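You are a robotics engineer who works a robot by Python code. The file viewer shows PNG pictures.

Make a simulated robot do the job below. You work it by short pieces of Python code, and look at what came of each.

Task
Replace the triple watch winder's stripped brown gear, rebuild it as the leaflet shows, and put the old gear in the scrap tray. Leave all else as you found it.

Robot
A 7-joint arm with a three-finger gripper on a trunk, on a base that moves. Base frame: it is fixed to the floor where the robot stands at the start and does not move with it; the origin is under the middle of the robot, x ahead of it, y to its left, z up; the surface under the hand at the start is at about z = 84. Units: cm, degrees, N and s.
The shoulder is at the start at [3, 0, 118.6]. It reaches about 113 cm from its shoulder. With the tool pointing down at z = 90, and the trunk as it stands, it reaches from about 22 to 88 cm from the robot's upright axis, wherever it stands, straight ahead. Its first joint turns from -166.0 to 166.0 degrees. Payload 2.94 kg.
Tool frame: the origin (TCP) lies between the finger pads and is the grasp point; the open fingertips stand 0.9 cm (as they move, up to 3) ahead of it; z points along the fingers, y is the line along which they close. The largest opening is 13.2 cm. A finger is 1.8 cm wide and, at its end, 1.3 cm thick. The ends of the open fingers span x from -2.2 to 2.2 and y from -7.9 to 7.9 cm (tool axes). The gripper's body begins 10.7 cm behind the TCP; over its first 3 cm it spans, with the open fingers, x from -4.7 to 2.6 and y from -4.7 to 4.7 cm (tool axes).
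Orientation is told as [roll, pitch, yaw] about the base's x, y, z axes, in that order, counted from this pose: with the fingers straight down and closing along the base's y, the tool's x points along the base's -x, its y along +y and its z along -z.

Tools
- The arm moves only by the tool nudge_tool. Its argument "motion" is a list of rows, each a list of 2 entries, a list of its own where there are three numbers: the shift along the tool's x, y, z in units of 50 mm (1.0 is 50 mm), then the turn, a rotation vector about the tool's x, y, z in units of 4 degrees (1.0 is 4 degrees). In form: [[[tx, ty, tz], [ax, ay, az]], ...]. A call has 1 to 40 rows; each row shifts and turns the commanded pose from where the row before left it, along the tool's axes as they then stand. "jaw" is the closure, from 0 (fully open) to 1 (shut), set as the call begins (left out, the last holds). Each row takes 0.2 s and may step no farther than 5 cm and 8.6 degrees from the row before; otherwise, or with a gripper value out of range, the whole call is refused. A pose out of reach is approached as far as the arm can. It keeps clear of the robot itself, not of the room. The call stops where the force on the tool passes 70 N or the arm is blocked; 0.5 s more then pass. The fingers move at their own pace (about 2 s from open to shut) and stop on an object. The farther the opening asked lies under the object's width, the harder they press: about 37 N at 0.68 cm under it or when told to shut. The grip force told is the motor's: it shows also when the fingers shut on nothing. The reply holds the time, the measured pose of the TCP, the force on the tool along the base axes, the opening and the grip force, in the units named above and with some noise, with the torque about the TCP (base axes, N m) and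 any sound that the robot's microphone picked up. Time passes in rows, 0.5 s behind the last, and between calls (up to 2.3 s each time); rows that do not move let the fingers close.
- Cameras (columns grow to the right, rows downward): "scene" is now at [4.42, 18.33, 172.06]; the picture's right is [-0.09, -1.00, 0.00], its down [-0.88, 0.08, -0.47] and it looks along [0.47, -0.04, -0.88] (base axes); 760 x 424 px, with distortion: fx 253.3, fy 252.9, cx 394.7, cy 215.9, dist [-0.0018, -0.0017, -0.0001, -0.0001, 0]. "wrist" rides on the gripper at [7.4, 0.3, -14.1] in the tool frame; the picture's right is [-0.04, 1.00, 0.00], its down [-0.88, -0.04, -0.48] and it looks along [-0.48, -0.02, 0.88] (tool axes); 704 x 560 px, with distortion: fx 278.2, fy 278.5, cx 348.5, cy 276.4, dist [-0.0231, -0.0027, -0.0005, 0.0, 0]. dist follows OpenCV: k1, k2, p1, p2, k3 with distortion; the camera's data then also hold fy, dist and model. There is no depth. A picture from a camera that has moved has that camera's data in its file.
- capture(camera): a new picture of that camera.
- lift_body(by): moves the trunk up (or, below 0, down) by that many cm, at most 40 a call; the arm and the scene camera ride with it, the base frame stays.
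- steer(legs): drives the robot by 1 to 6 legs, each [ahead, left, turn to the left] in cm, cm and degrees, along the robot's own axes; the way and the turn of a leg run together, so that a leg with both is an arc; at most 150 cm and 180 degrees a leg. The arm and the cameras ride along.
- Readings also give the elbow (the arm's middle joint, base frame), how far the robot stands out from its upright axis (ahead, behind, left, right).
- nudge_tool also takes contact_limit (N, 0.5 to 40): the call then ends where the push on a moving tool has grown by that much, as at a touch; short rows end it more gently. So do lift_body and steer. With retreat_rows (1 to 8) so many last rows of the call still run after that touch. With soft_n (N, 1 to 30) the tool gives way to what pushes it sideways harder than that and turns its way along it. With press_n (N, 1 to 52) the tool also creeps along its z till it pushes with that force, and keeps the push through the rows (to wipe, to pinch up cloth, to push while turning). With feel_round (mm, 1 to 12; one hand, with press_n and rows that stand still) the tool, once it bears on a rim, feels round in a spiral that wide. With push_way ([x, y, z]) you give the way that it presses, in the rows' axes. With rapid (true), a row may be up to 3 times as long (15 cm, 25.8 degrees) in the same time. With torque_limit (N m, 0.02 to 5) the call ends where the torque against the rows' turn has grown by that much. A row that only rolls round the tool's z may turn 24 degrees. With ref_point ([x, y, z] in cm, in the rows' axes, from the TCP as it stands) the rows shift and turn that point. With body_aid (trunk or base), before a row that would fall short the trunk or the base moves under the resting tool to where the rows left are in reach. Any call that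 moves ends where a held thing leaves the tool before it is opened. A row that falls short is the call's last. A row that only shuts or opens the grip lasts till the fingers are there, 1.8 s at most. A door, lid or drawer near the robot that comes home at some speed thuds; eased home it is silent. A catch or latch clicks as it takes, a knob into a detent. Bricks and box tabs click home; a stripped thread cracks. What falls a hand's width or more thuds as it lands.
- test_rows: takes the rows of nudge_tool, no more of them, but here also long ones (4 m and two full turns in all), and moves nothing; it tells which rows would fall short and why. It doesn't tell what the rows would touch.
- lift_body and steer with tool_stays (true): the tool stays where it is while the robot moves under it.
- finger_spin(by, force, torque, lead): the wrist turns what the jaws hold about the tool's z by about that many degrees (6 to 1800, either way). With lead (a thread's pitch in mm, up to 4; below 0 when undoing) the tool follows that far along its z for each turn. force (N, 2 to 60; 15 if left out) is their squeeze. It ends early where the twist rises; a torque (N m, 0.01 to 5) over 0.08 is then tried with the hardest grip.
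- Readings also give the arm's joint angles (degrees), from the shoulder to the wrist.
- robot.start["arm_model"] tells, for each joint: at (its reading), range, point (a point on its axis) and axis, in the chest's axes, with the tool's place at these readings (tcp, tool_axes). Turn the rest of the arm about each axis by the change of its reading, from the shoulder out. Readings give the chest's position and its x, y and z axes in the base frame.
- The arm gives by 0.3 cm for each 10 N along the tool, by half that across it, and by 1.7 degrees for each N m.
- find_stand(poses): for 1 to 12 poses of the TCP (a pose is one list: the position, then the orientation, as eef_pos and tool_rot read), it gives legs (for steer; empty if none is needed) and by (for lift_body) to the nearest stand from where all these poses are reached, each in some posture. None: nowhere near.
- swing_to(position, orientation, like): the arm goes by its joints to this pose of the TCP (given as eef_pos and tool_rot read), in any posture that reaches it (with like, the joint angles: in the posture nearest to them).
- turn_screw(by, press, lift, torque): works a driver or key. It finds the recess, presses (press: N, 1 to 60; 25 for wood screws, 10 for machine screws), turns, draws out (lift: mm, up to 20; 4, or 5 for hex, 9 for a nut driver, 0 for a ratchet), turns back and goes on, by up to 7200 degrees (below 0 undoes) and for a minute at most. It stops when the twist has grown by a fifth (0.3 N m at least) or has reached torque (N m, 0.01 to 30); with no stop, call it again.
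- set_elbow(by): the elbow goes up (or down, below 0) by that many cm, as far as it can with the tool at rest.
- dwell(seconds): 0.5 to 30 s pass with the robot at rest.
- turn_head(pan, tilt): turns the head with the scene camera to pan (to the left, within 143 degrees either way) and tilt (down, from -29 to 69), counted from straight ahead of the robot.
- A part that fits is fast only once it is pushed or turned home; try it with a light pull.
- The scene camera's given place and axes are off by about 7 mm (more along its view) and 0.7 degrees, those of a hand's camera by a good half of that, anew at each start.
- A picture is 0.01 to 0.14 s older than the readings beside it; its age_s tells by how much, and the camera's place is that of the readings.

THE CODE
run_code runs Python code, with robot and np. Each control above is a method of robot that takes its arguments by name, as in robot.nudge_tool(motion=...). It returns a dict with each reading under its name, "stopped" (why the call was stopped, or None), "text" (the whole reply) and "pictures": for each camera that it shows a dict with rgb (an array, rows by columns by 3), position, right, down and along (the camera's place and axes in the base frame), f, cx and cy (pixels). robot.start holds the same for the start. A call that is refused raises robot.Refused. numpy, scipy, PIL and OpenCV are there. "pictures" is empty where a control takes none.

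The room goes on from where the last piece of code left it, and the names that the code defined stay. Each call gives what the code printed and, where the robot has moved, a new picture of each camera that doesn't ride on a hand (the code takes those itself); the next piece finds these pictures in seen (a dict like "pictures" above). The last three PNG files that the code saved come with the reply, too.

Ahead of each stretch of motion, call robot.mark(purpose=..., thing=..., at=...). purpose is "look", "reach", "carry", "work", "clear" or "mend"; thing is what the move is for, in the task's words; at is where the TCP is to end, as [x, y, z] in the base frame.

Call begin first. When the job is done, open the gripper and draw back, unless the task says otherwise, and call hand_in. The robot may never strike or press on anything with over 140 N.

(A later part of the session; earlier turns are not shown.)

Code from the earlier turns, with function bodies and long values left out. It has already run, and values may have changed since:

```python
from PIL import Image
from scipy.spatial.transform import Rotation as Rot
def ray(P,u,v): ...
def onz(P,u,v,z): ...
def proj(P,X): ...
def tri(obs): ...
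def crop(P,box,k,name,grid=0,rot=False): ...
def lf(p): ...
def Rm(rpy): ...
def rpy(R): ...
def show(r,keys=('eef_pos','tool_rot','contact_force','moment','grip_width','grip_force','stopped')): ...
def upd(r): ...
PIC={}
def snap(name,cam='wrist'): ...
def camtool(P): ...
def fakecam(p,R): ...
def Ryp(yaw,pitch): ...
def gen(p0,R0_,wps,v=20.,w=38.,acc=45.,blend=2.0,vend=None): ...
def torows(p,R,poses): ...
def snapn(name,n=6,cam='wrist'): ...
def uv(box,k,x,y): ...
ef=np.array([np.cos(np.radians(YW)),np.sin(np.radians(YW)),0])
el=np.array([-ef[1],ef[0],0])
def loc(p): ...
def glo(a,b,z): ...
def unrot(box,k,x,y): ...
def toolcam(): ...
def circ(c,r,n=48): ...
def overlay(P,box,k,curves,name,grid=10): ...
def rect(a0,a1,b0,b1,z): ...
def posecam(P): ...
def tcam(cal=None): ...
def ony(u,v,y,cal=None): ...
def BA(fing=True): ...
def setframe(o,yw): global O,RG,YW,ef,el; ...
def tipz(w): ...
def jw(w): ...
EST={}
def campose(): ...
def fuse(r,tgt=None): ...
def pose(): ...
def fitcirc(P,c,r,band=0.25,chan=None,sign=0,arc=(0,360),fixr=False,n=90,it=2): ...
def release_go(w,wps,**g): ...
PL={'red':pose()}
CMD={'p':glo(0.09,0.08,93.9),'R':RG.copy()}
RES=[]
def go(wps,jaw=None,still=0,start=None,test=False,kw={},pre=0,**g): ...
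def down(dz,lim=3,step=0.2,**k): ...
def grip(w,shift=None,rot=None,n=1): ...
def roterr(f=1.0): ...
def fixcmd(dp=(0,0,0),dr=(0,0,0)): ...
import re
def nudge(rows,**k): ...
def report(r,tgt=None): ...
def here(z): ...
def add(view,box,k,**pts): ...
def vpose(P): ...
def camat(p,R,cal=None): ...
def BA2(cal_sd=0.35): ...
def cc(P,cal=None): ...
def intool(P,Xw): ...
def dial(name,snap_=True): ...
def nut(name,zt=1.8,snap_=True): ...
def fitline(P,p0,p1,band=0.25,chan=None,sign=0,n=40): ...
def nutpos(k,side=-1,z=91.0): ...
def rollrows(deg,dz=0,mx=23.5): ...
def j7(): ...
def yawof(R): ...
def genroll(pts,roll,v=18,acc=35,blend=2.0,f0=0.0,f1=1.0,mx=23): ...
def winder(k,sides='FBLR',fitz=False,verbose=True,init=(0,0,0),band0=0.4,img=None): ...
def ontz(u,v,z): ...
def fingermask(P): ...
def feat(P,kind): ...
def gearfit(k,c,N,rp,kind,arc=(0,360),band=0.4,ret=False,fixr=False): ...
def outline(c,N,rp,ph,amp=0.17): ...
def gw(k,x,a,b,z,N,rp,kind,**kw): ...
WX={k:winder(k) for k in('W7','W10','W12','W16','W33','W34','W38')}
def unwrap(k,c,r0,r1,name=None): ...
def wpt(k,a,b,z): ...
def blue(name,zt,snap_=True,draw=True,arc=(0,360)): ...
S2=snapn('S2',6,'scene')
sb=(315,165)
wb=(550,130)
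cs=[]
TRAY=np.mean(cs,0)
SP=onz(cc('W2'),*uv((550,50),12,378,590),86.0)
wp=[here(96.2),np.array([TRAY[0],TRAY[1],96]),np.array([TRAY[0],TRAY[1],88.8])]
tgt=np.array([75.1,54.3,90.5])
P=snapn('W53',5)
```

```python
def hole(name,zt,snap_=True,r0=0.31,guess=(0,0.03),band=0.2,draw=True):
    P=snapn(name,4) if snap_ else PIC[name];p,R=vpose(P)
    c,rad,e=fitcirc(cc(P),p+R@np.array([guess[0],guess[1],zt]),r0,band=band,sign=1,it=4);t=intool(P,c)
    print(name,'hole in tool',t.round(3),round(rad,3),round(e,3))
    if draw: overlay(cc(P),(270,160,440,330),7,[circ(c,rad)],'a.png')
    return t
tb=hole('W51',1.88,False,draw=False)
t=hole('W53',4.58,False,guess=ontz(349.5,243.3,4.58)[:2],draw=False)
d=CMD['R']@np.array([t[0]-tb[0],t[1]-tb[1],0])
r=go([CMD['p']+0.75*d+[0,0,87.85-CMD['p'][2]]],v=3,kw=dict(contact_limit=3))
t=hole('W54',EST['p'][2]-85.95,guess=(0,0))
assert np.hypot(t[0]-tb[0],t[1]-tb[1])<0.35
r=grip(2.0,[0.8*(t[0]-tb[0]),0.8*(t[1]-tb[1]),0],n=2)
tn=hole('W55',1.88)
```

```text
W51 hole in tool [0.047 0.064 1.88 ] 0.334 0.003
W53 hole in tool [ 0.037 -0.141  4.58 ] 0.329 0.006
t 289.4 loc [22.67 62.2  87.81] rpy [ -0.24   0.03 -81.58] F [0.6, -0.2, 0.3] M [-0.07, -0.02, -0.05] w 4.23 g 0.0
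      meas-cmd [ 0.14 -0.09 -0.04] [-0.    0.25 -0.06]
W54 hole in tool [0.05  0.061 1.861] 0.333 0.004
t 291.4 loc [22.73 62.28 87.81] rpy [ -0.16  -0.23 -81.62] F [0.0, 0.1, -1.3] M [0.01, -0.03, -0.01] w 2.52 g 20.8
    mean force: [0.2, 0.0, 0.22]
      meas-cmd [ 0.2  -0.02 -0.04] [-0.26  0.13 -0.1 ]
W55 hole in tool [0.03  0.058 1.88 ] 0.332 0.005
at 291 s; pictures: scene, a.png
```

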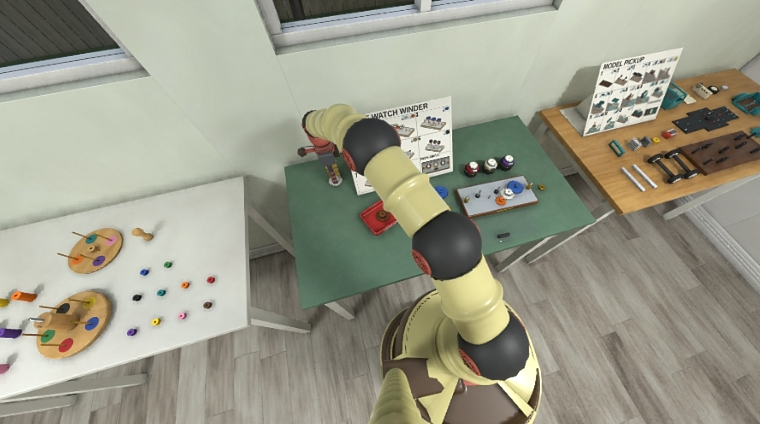

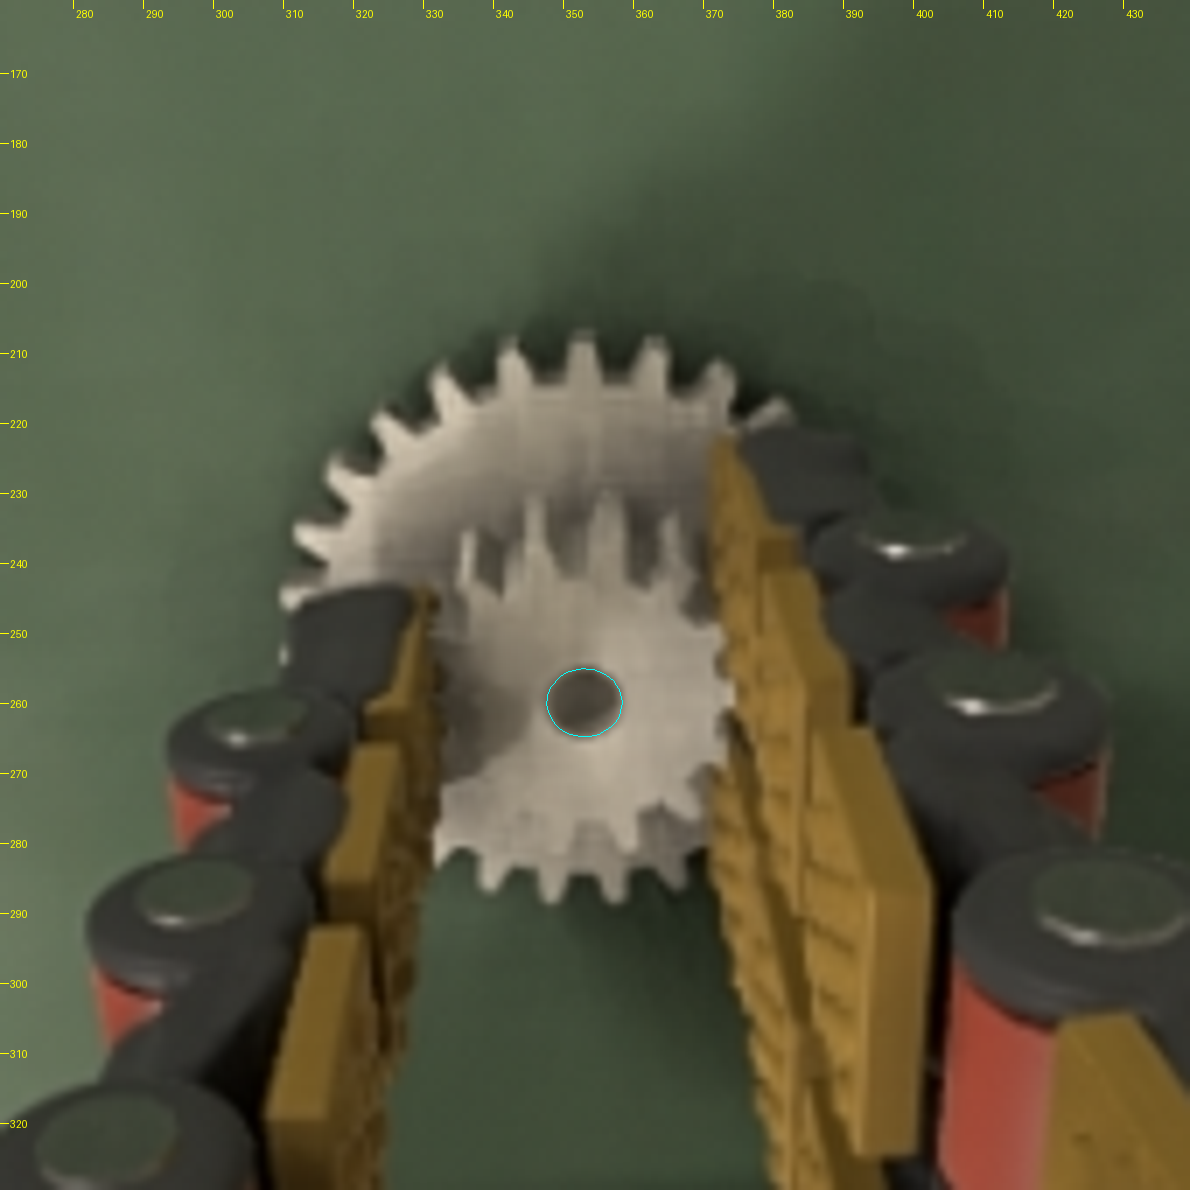

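```python
def towinder(k,Xw):
    x=WX[k];c,s=np.cos(np.radians(x[2])),np.sin(np.radians(x[2]));L=loc(Xw);d=L[:2]-x[:2];return np.array([c*d[0]+s*d[1],-s*d[0]+c*d[1],L[2]])
def toolpt(k,t): p,R=vpose(PIC[k]);return p+R@np.array(t)
PIN={}
PIN['brown']=towinder('W50',toolpt('W50',hole('W51',1.88,False,draw=False)));print(PIN)
def misalign(name,pin,tb,snap_=True,**kw):
    """pin (a,b) minus the held part's mouth tb (tool frame), in the local frame"""
    if snap_: snapn(name,4)
    WX[name]=winder(name,**kw);m=towinder(name,toolpt(name,tb));e=np.array(pin[:2])-m[:2]
    print(name,'mouth',m.round(3),'error',e.round(3));return e
robot.mark(purpose='carry',thing='new white gear',at=glo(-1.9,4.02,90.45).tolist())
tgt=glo(-1.95,4.0,93.15)
r=go([here(96),np.array([63.0,52.0,97]),glo(-1.95,4.0,97.5),tgt],v=22,acc=35,still=2)
tn=hole('W56',1.88)
e=misalign('W56',PIN['brown'],[tn[0],tn[1],3.65],False)
```

```text
W51 hole in tool [0.047 0.064 1.88 ] 0.334 0.003
{'brown': array([-1.85087785,  4.06001007, 88.54565418])}
t 297.4 loc [-1.99  3.97 93.36] rpy [ -0.09  -0.11 -81.57] F [-0.2, -0.2, -0.4] M [-0.01, -0.02, 0.04] w 2.52 g 21.5
    mean force: [0.05, -0.05, -0.18]
      meas-cmd [-0.04 -0.03  0.21] [-0.12  0.07 -0.05]
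W56 hole in tool [0.029 0.061 1.88 ] 0.331 0.002
W56 winder [ 0.042 -0.061  0.041  0.   ] {'F': 81, 'B': 61, 'L': 42, 'R': 22} res 0.008
W56 mouth [-1.972  4.055 89.711] error [0.121 0.005]
at 297 s; pictures: scene, a.png
```

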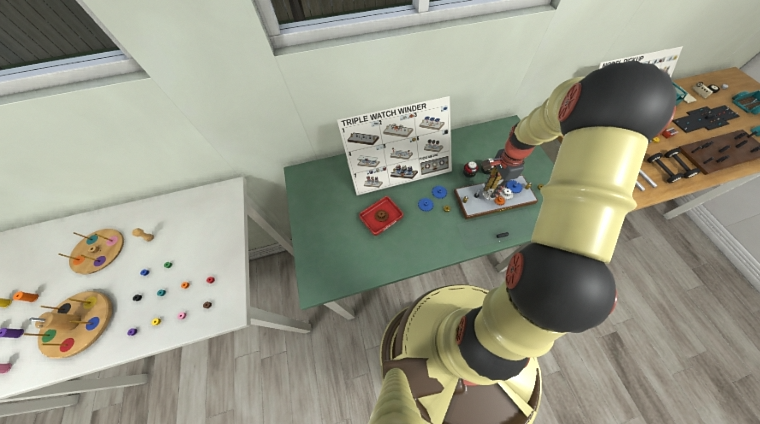

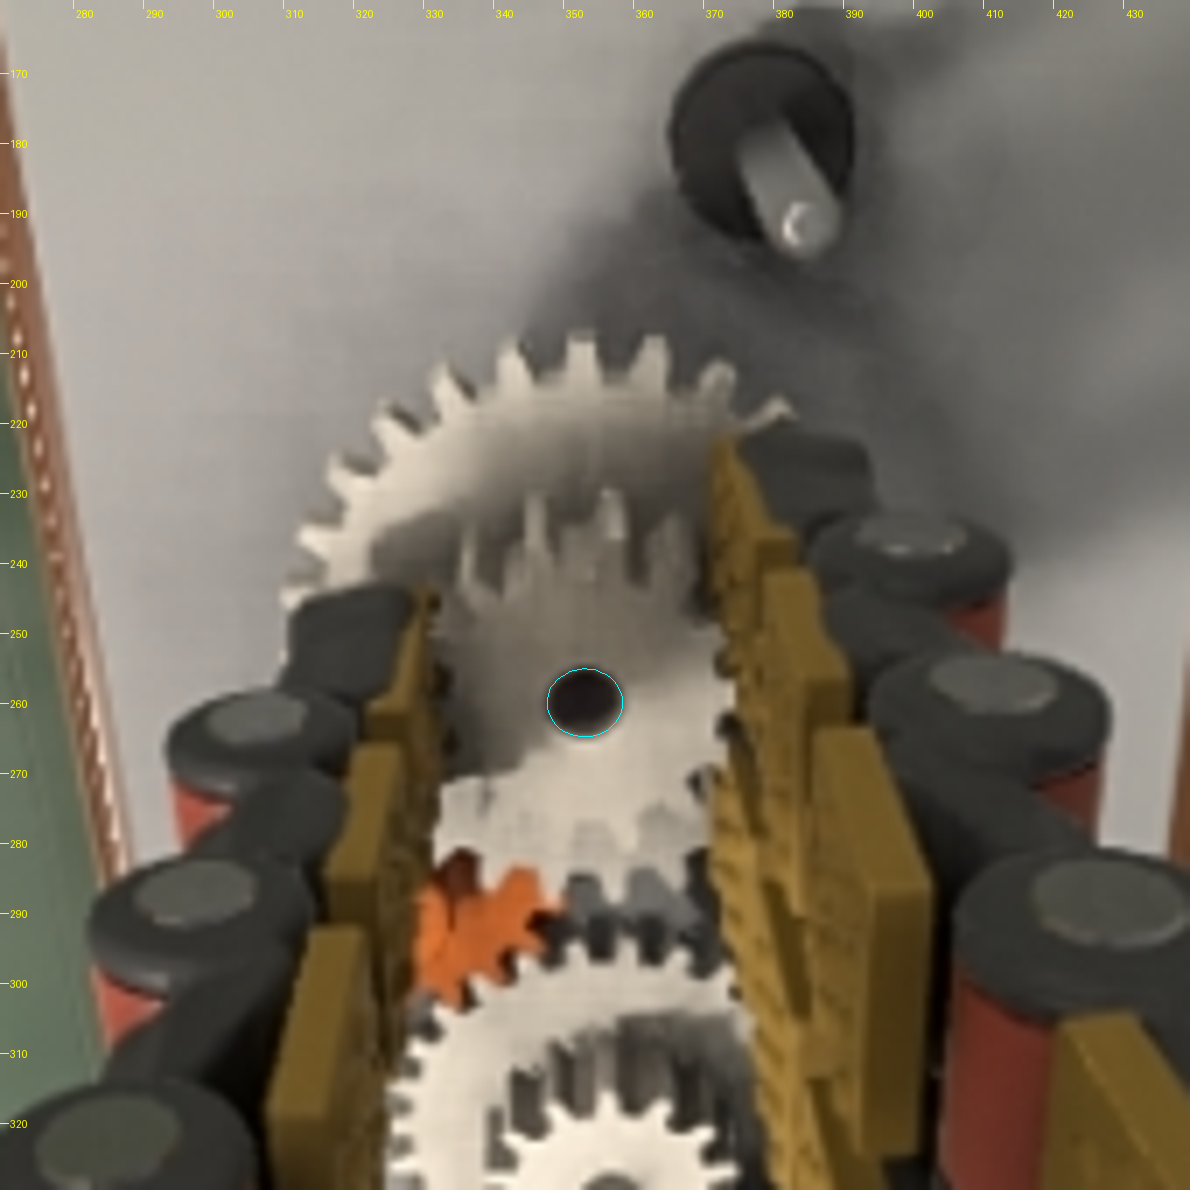

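```python
def insert(e,dz,lim=4,step=0.25,first=0.15):
    R=CMD['R'];v0=R.T@(e[0]*ef+e[1]*el+np.array([0,0,-first]))/5;n=int(np.ceil((dz-first)/step));v=R.T@np.array([0,0,-(dz-first)/n])/5
    return nudge([[v0.tolist(),[0,0,0]]]+[[v.tolist(),[0,0,0]]]*n,contact_limit=lim)
robot.mark(purpose='work',thing='new white gear',at=glo(-1.9,4.02,90.45).tolist())
r=insert([0.10,0.0],CMD['p'][2]-90.1,lim=5)
P=snapn('W57',5);e=misalign('W57',PIN['brown'],[tn[0],tn[1],3.65],False);print(winder('W57',fitz=True),winder('W50',fitz=True))
overlay(cc(P),(270,160,440,330),7,[[wpt('W57',-1.9,4.02,89.0)]],'a.png')
```

```text
t 300.4 loc [-1.98  3.88 90.36] rpy [ -0.21  -0.02 -81.6 ] F [-1.2, -0.2, 0.9] M [-0.02, 0.11, 0.0] w 2.52 g 21.2
      meas-cmd [-0.13 -0.12  0.26] [-0.05  0.2  -0.08]
W57 winder [-0.076 -0.105  0.125  0.   ] {'F': 81, 'B': 56, 'L': 41, 'R': 21} res 0.016
W57 mouth [-1.846  4.021 86.707] error [-0.005  0.039]
W57 winder [-0.062 -0.096 -0.033 -0.101] {'F': 80, 'B': 56, 'L': 41, 'R': 21} res 0.009
W50 winder [ 0.046 -0.007 -0.037 -0.045] {'F': 82, 'B': 56, 'L': 41, 'R': 19} res 0.006
[-0.06194467 -0.09616644 -0.03289772 -0.10057675] [ 0.04640196 -0.00675963 -0.03743901 -0.0447481 ]
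at 300 s; pictures: scene, a.png
```

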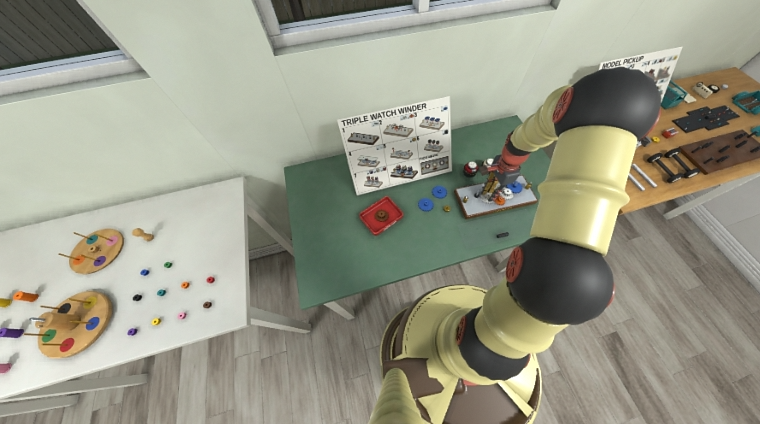

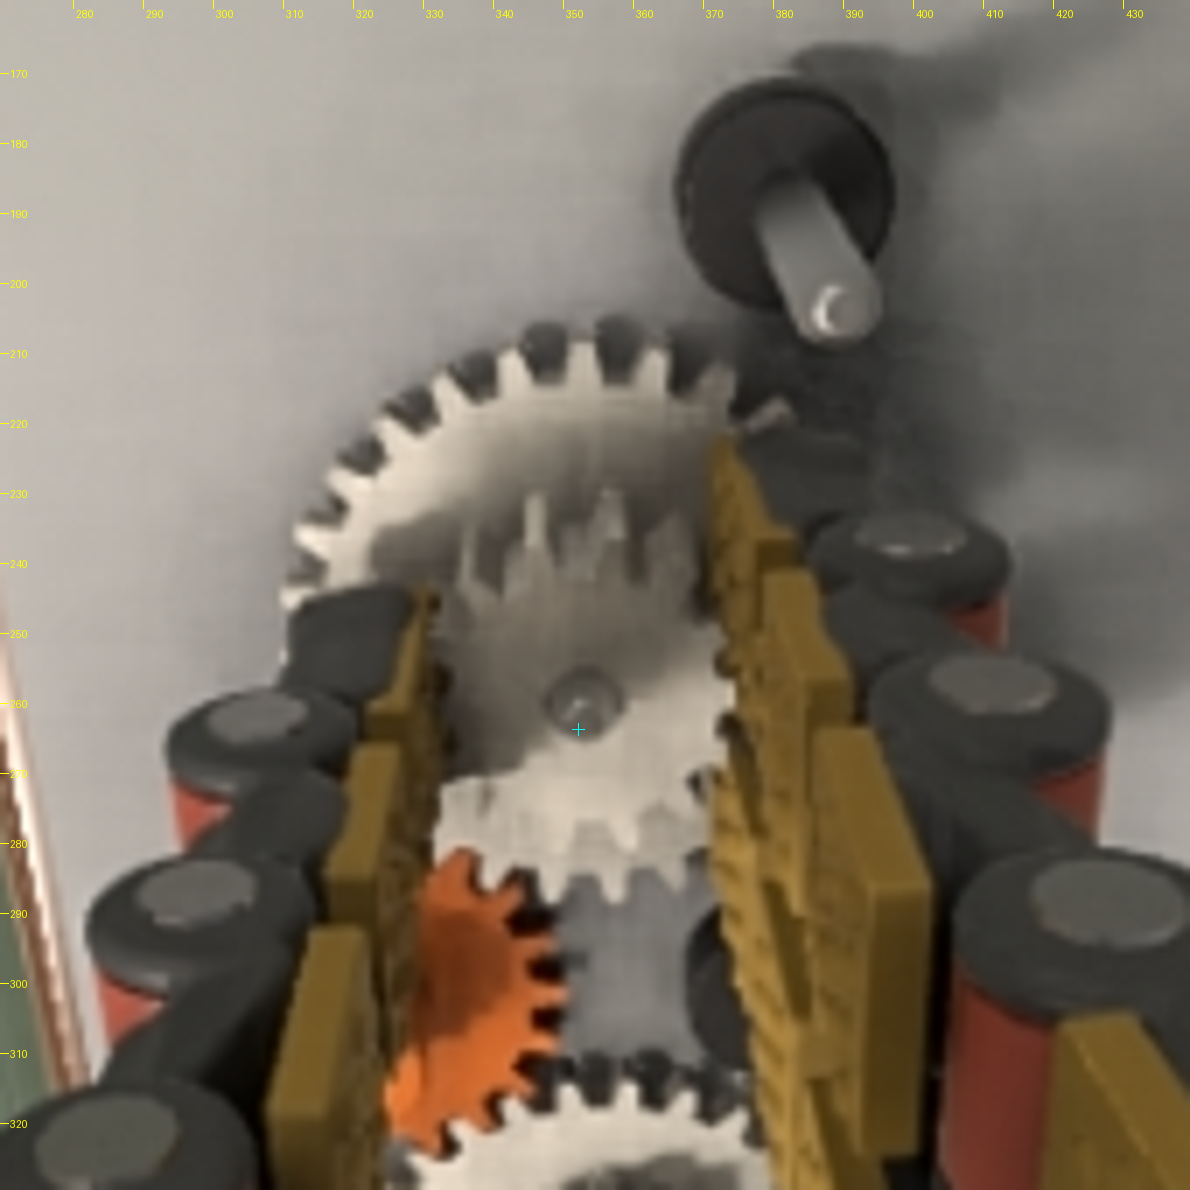

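```python
r=down(0.35,lim=5,step=0.09)
P=snapn('W58',4);print(winder('W58',fitz=True))
robot.mark(purpose='clear',thing='new white gear',at=here(94).tolist())
r=grip(3.6,[0,0,-0.1])
P=snapn('W59',4);overlay(cc(P),(270,160,440,330),7,[],'b.png')
```

```text
t 301.4 loc [-1.95  3.92 90.36] rpy [ -0.21  -0.08 -81.59] F [-0.9, 0.0, -0.8] M [-0.02, -0.01, -0.05] w 2.52 g 20.9
    stopped in row 3: the force on the tool changed by as much as was asked; the commanded pose now lies on the row's line, as far along as the tool got
      meas-cmd [-0.1  -0.08  0.26] [-0.11  0.19 -0.07]
W58 winder [-0.062 -0.098 -0.038 -0.101] {'F': 82, 'B': 56, 'L': 41, 'R': 22} res 0.009
[-0.0623678  -0.09788035 -0.03774823 -0.10130377]
t 302.2 loc [-1.7   3.98 90.56] rpy [ -0.23   0.01 -81.56] F [-0.5, -0.9, -0.3] M [-0.01, 0.02, 0.01] w 3.62 g 0.1
      meas-cmd [ 0.15 -0.02  0.36] [-0.02  0.23 -0.04]
at 302 s; pictures: scene, b.png
```

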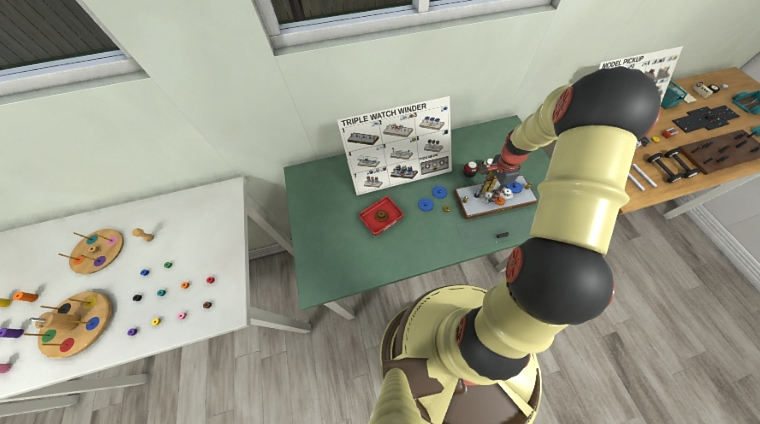

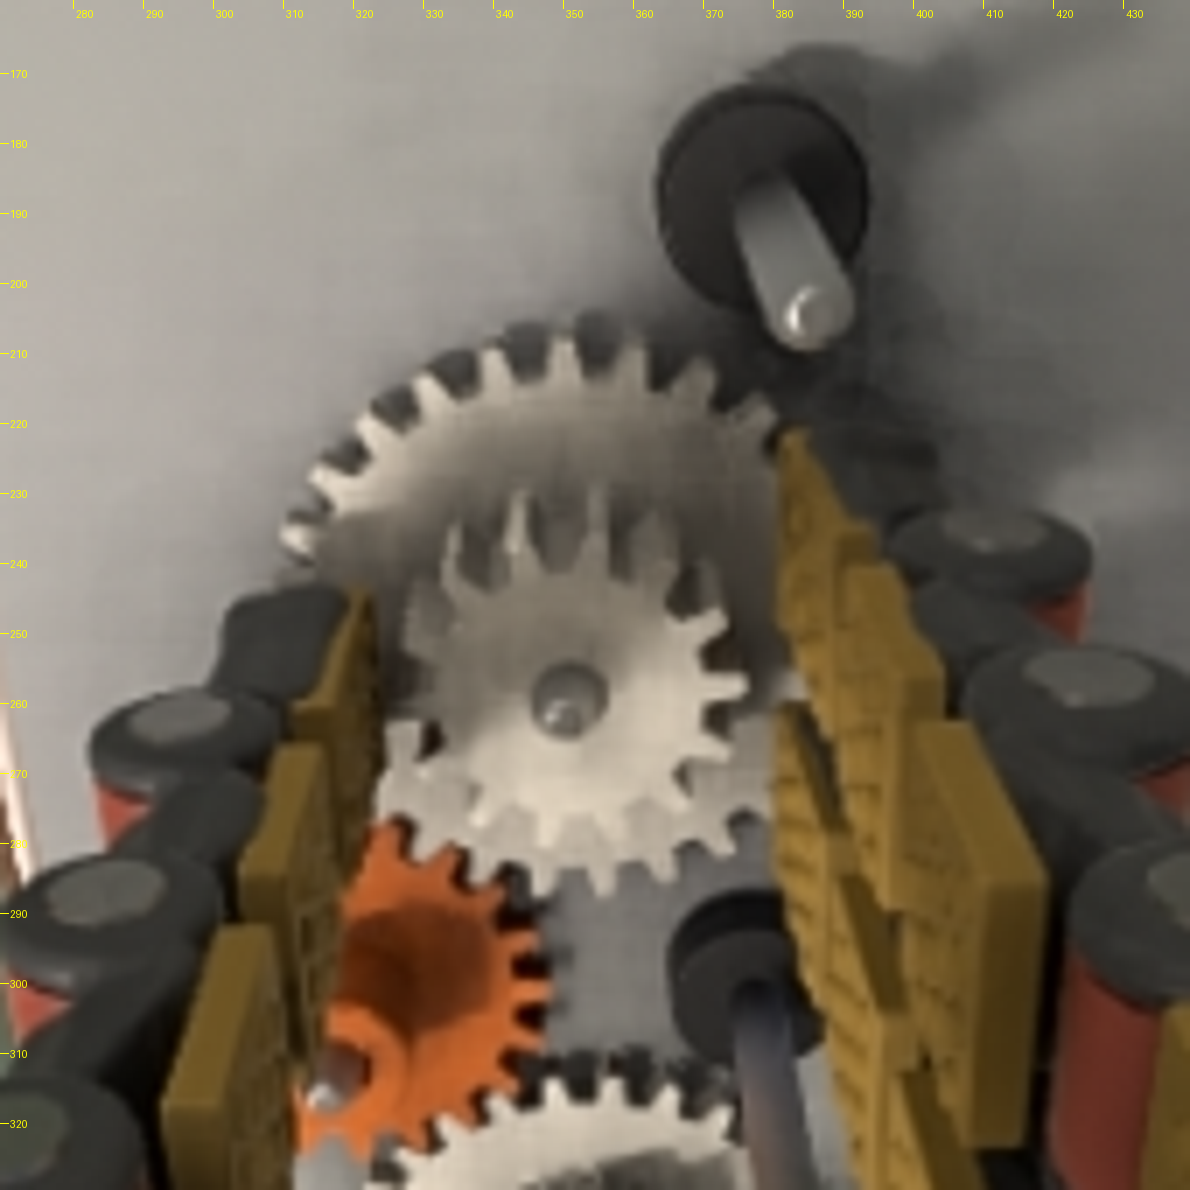

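```python
CMD['p'][2]=90.5
def nudge(rows,**k):
    p,R=CMD['p'].copy(),CMD['R'].copy()
    r=upd(robot.nudge_tool(motion=rows,**k));tr=[(p,R)]
    for t_,a_ in rows:
        p=p+R@(np.array(t_)*5);R=R@Rot.from_rotvec(np.radians(np.array(a_)*4)).as_matrix();tr.append((p,R))
    report(r)
    if r['stopped'] is not None:
        m=re.search(r'row (\d+)',r['stopped']);i=min(int(m.group(1)),len(rows)) if m else len(rows)
        (p0_,_),(p1_,R)=tr[i-1],tr[i];d=p1_-p0_
        p=p0_+d*((EST['p']-p0_)@d/(d@d)) if d@d>1e-6 else p1_
    if 'press_n' in k or 'soft_n' in k: p=EST['p'].copy()
    CMD['p'],CMD['R']=p,R
    e=loc(EST['p'])-loc(p);er=np.degrees(Rot.from_matrix(EST['R']@R.T).as_rotvec());RES.append((e,er));print('      meas-cmd',e.round(2),er.round(2))
    return r
fixcmd(dr=(-0.04,0.14,-0.05))
q=PL['blueM'][0];tgt=np.array([q[0],q[1],88.05])
robot.mark(purpose='reach',thing='middle blue wheel',at=tgt.tolist())
r=go([here(96.5),np.array([q[0],q[1],95.5]),tgt],v=20,acc=35,still=1)
t,c=blue('W60',EST['p'][2]-84.65)
crop(PIC['W60'],(200,100,500,460),3,'b.png',10)
```

```text
t 306.1 loc [ 2.05 28.   88.04] rpy [ -0.05  -0.25 -81.55] F [0.0, -0.4, -0.3] M [-0.03, -0.02, 0.0] w 3.62 g 0.0
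      meas-cmd [ 0.05  0.   -0.01] [-0.26  0.01 -0.03]
W60 blue in tool [0.037 0.169 3.39 ] r 2.995 ph 5.53 amp 0.15 vis 0.47
at 306 s; pictures: scene, a.png, b.png
```

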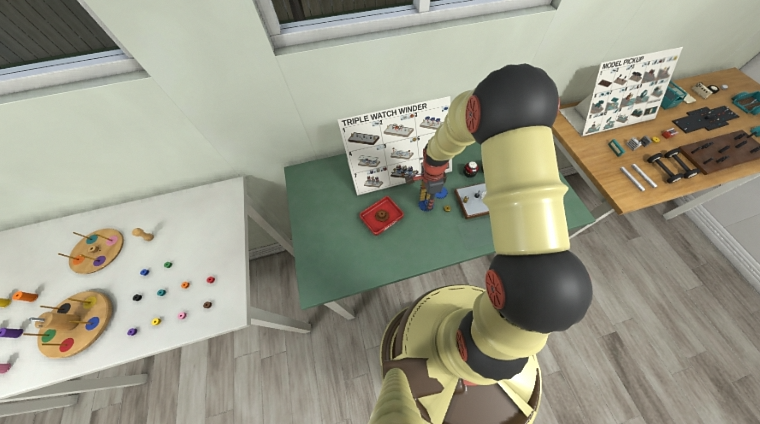

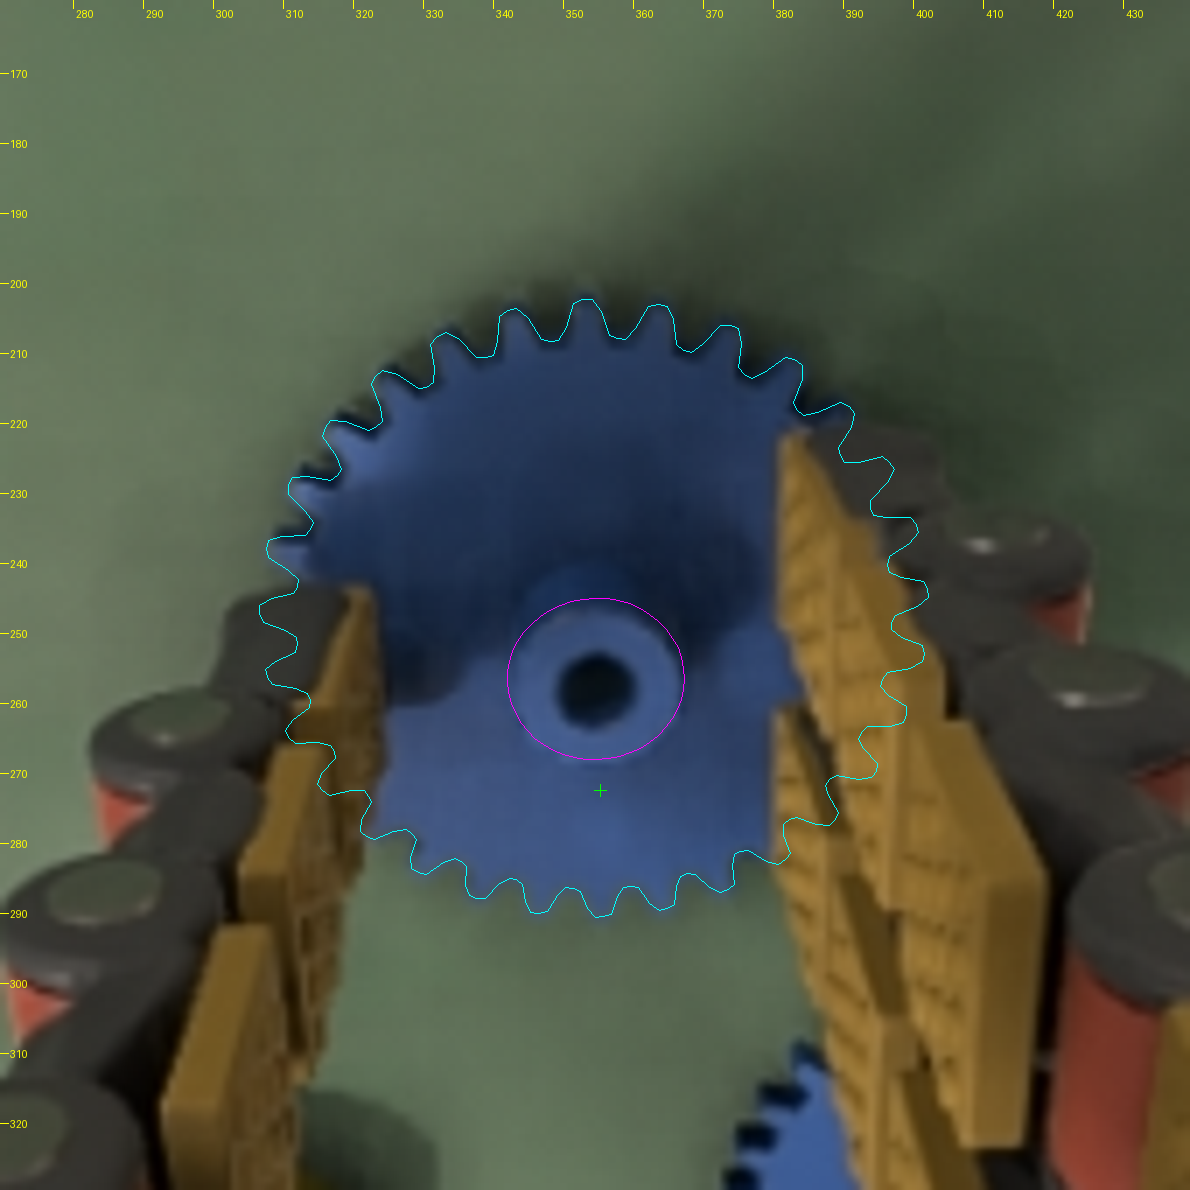

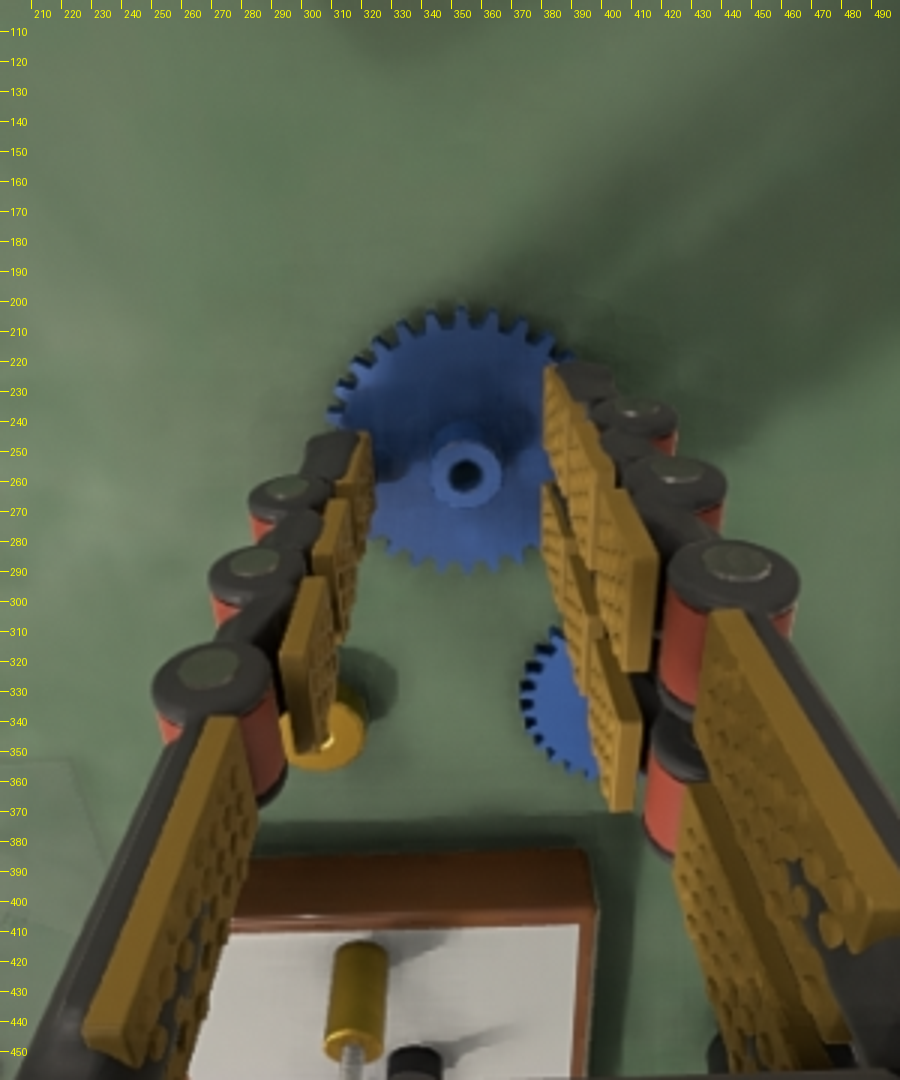

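```python
r=grip(0.85,[0.03,0.07,0.3],n=2)
tM,c=blue('W61',3.07);hM=hole('W61',1.9,False,r0=0.35,draw=False)
t47,_=blue('W47',3.03,False,False);h47=hole('W47',1.87,False,r0=0.35,draw=False)
t42,_=blue('W42',3.03,False,False);h42=hole('W42',1.87,False,r0=0.35,draw=False)
for k in('W40','W45'): WX[k]=winder(k)
print(towinder('W45',toolpt('W45',t47)),towinder('W45',toolpt('W45',h47)),towinder('W40',toolpt('W40',t42)),towinder('W40',toolpt('W40',h42)))
# bare pins: their black bosses seen from above
for k,b in(('W43',8.01),('W48',8.01),('W57',8.01),('W56',8.01)):
    WX[k]=winder(k,verbose=False)
    c,rad,e=fitcirc(cc(k),wpt(k,-.05,b,87.45),0.85,band=.2,sign=1,it=3,arc=(-20,200));print(k,towinder(k,c).round(3),round(rad,3),round(e,3))
```

```text
t 307.6 loc [ 1.95 28.06 87.82] rpy [ -0.19  -0.25 -81.51] F [-0.5, -0.3, 0.3] M [0.03, 0.01, 0.01] w 1.44 g 21.6
    mean force: [-0.02, -0.18, -0.03]
      meas-cmd [-0.12  0.03  0.07] [-0.27  0.15  0.01]
W61 blue in tool [0.062 0.093 3.07 ] r 2.983 ph -5.5 amp 0.15 vis 0.37
W61 hole in tool [0.019 0.034 1.9  ] 0.362 0.013
W47 blue in tool [-0.102  0.099  3.03 ] r 3.011 ph 5.11 amp 0.15 vis 0.33
W47 hole in tool [-0.151  0.033  1.87 ] 0.374 0.007
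W42 blue in tool [0.083 0.098 3.03 ] r 2.986 ph -5.02 amp 0.15 vis 0.37
W42 hole in tool [0.045 0.062 1.87 ] 0.376 0.018
W40 winder [-0.022 -0.023 -0.031  0.   ] {'F': 73, 'B': 53, 'L': 48, 'R': 6} res 0.011
W45 winder [ 0.002 -0.017  0.06   0.   ] {'F': 91, 'B': 64, 'L': 0, 'R': 20} res 0.011
[-0.04409312 -0.06055312 87.95825331] [-0.10969037 -0.11327947 89.11807299] [-0.01377402  8.04705379 88.02086091] [-0.04883773  8.00821989 89.18090522]
W43 [-0.047  8.002 87.45 ] 0.902 0.002
W48 [-0.076  8.099 87.45 ] 0.9 0.013
W57 [-0.055  8.132 87.45 ] 0.898 0.015
W56 [-0.08  8.09 87.45] 0.9 0.013
at 308 s; pictures: scene, a.png
```

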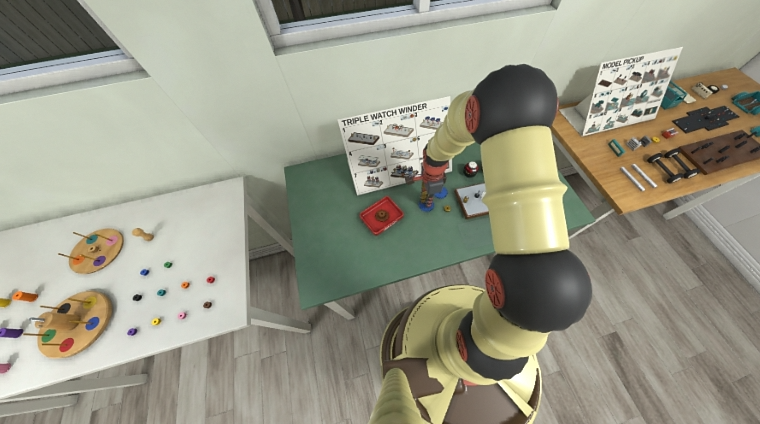

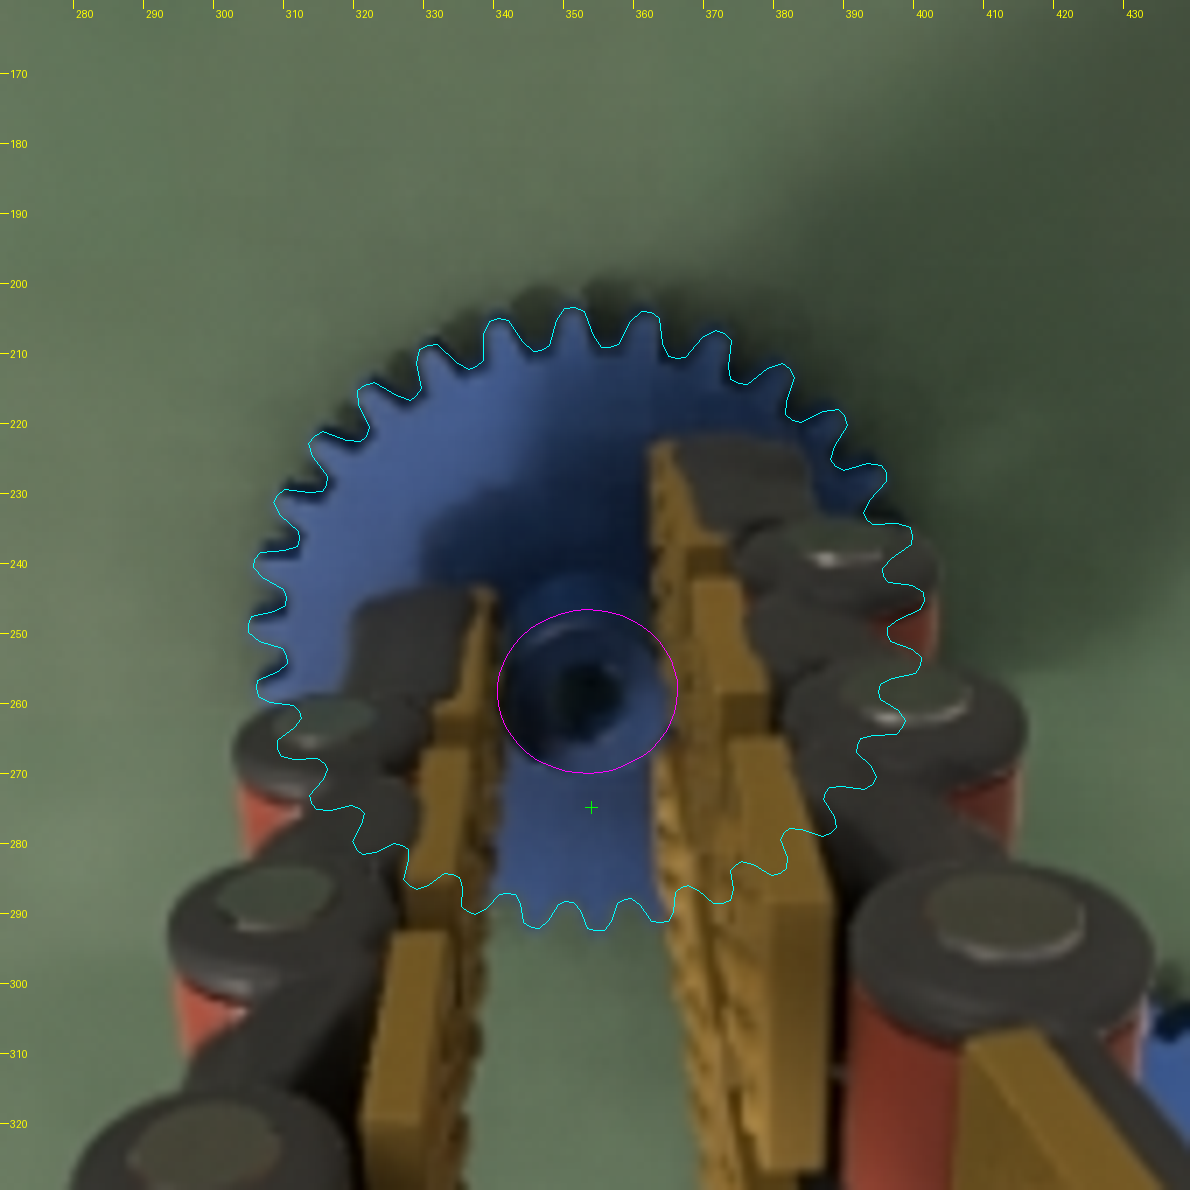

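```python
for k in('W40','W45','W43','W48','W50'): WX[k]=winder(k,fitz=True)
PIN['M']=towinder('W45',toolpt('W45',t47));PIN['L']=towinder('W40',toolpt('W40',t42));print(PIN)
fixcmd(dr=(-0.15,0.08,0))
robot.mark(purpose='carry',thing='middle blue wheel',at=glo(-0.13,-0.08,91.05).tolist())
tgt=glo(-0.12,-0.1,95.05)
r=go([here(97),glo(-0.12,-0.1,97.8),tgt],v=20,acc=35,still=2)
P=snapn('W62',4);t,c=blue('W62',3.07,False,arc=(20,170))
e=misalign('W62',PIN['M'],[tM[0],tM[1],3.55],False,fitz=True)
```

```text
W40 winder [-0.022 -0.027 -0.025 -0.023] {'F': 75, 'B': 53, 'L': 48, 'R': 6} res 0.008
W45 winder [-0.001 -0.044  0.048 -0.022] {'F': 95, 'B': 65, 'L': 0, 'R': 20} res 0.007
W43 winder [ 0.062 -0.013 -0.052 -0.006] {'F': 80, 'B': 58, 'L': 0, 'R': 24} res 0.008
W48 winder [ 0.022 -0.042  0.013 -0.05 ] {'F': 80, 'B': 60, 'L': 41, 'R': 25} res 0.008
W50 winder [ 0.046 -0.007 -0.037 -0.045] {'F': 82, 'B': 56, 'L': 41, 'R': 19} res 0.006
{'brown': array([-1.85087785,  4.06001007, 88.54565418]), 'M': array([-0.04108378, -0.03395842, 87.95825331]), 'L': array([-0.0132675 ,  8.05094884, 88.02086091])}
t 311.6 loc [-0.09 -0.09 95.15] rpy [  0.16   0.16 -81.61] F [0.4, -1.3, -0.8] M [0.0, -0.01, -0.01] w 1.44 g 21.5
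    mean force: [-0.06, 0.19, 0.01]
      meas-cmd [0.03 0.01 0.1 ] [ 0.19 -0.13 -0.09]
W62 blue in tool [ 0.09  -0.042  3.07 ] r 2.898 ph 4.65 amp 0.14 vis 0.57
W62 winder [ 0.053 -0.105  0.008 -0.055] {'F': 97, 'B': 68, 'L': 0, 'R': 13} res 0.009
W62 mouth [-0.045  0.088 91.6  ] error [ 0.004 -0.122]
at 312 s; pictures: scene, a.png
```

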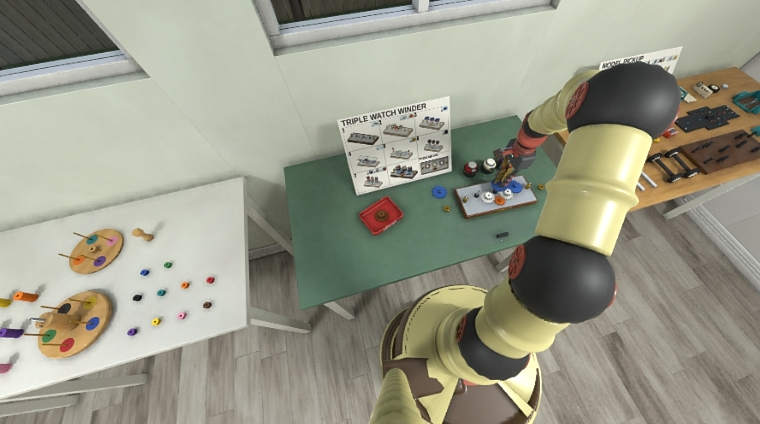

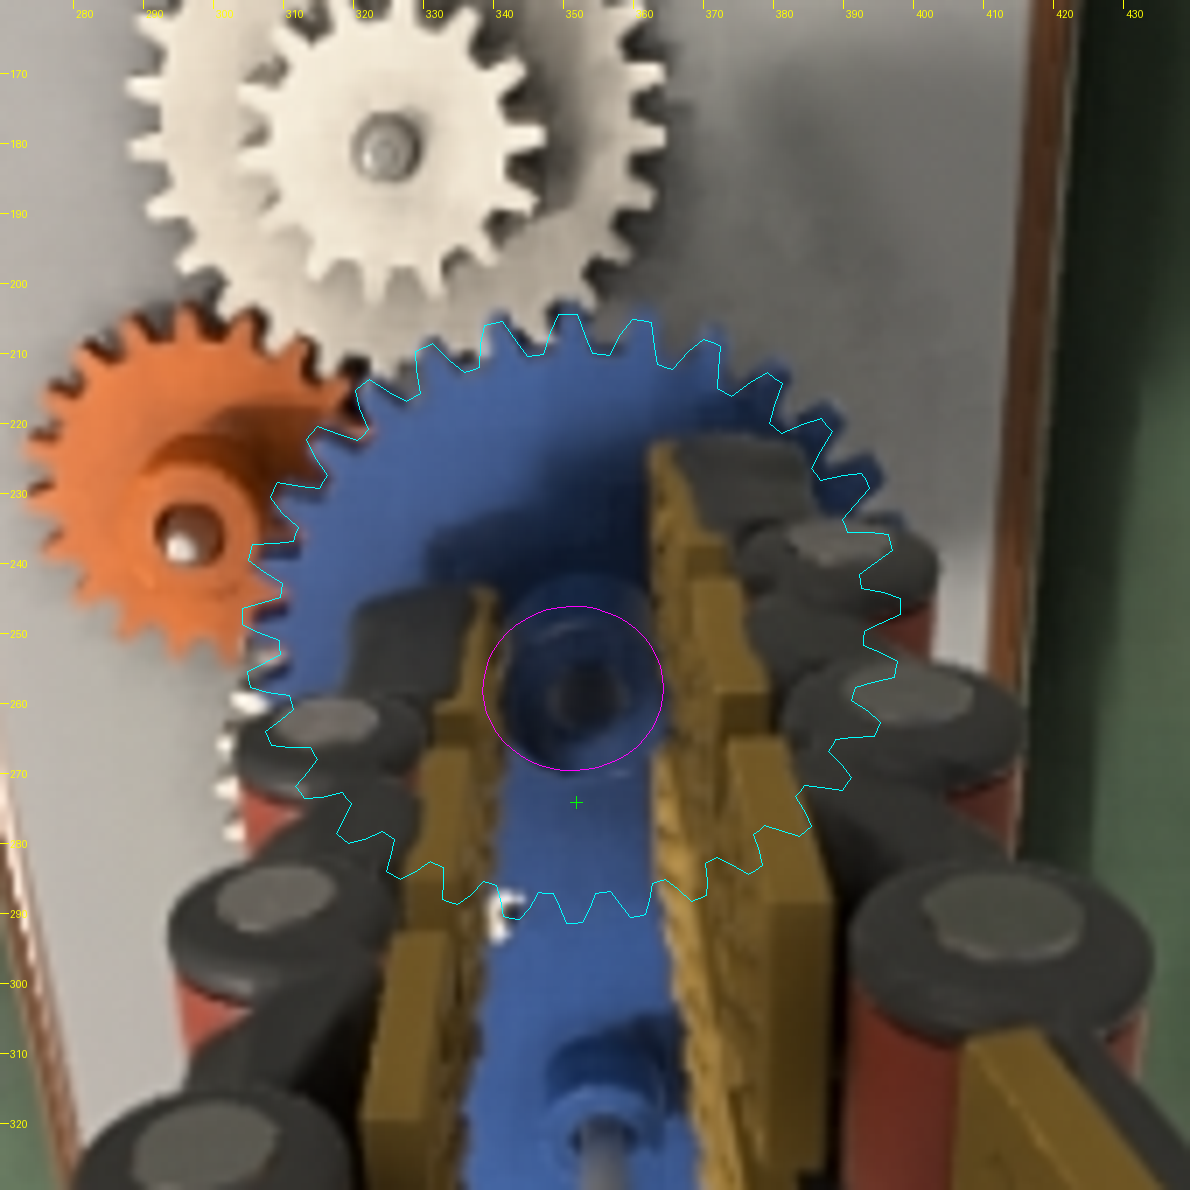

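```python
robot.mark(purpose='work',thing='middle blue wheel',at=glo(-0.1,-0.2,91.05).tolist())
r=insert([e[0],e[1]*0.9],CMD['p'][2]-90.6,lim=5,step=0.27)
P=snapn('W63',4);e=misalign('W63',PIN['M'],[tM[0],tM[1],3.55],False,fitz=True)
t,c=blue('W63',3.07,False)
```

```text
t 312.9 loc [-0.12 -0.36 94.74] rpy [  0.11   0.18 -81.62] F [0.0, -0.6, 0.3] M [0.03, 0.01, 0.01] w 1.44 g 22.1
    stopped in row 4: the force on the tool changed by as much as was asked; the commanded pose now lies on the row's line, as far along as the tool got
      meas-cmd [-0.   -0.15  0.  ] [ 0.19 -0.08 -0.1 ]
W63 winder [-0.024 -0.086 -0.016 -0.042] {'F': 96, 'B': 66, 'L': 0, 'R': 12} res 0.009
W63 mouth [ 0.004 -0.198 91.189] error [-0.046  0.164]
W63 blue in tool [0.023 0.046 3.07 ] r 2.989 ph 5.26 amp 0.15 vis 0.28
at 313 s; pictures: scene, a.png
```

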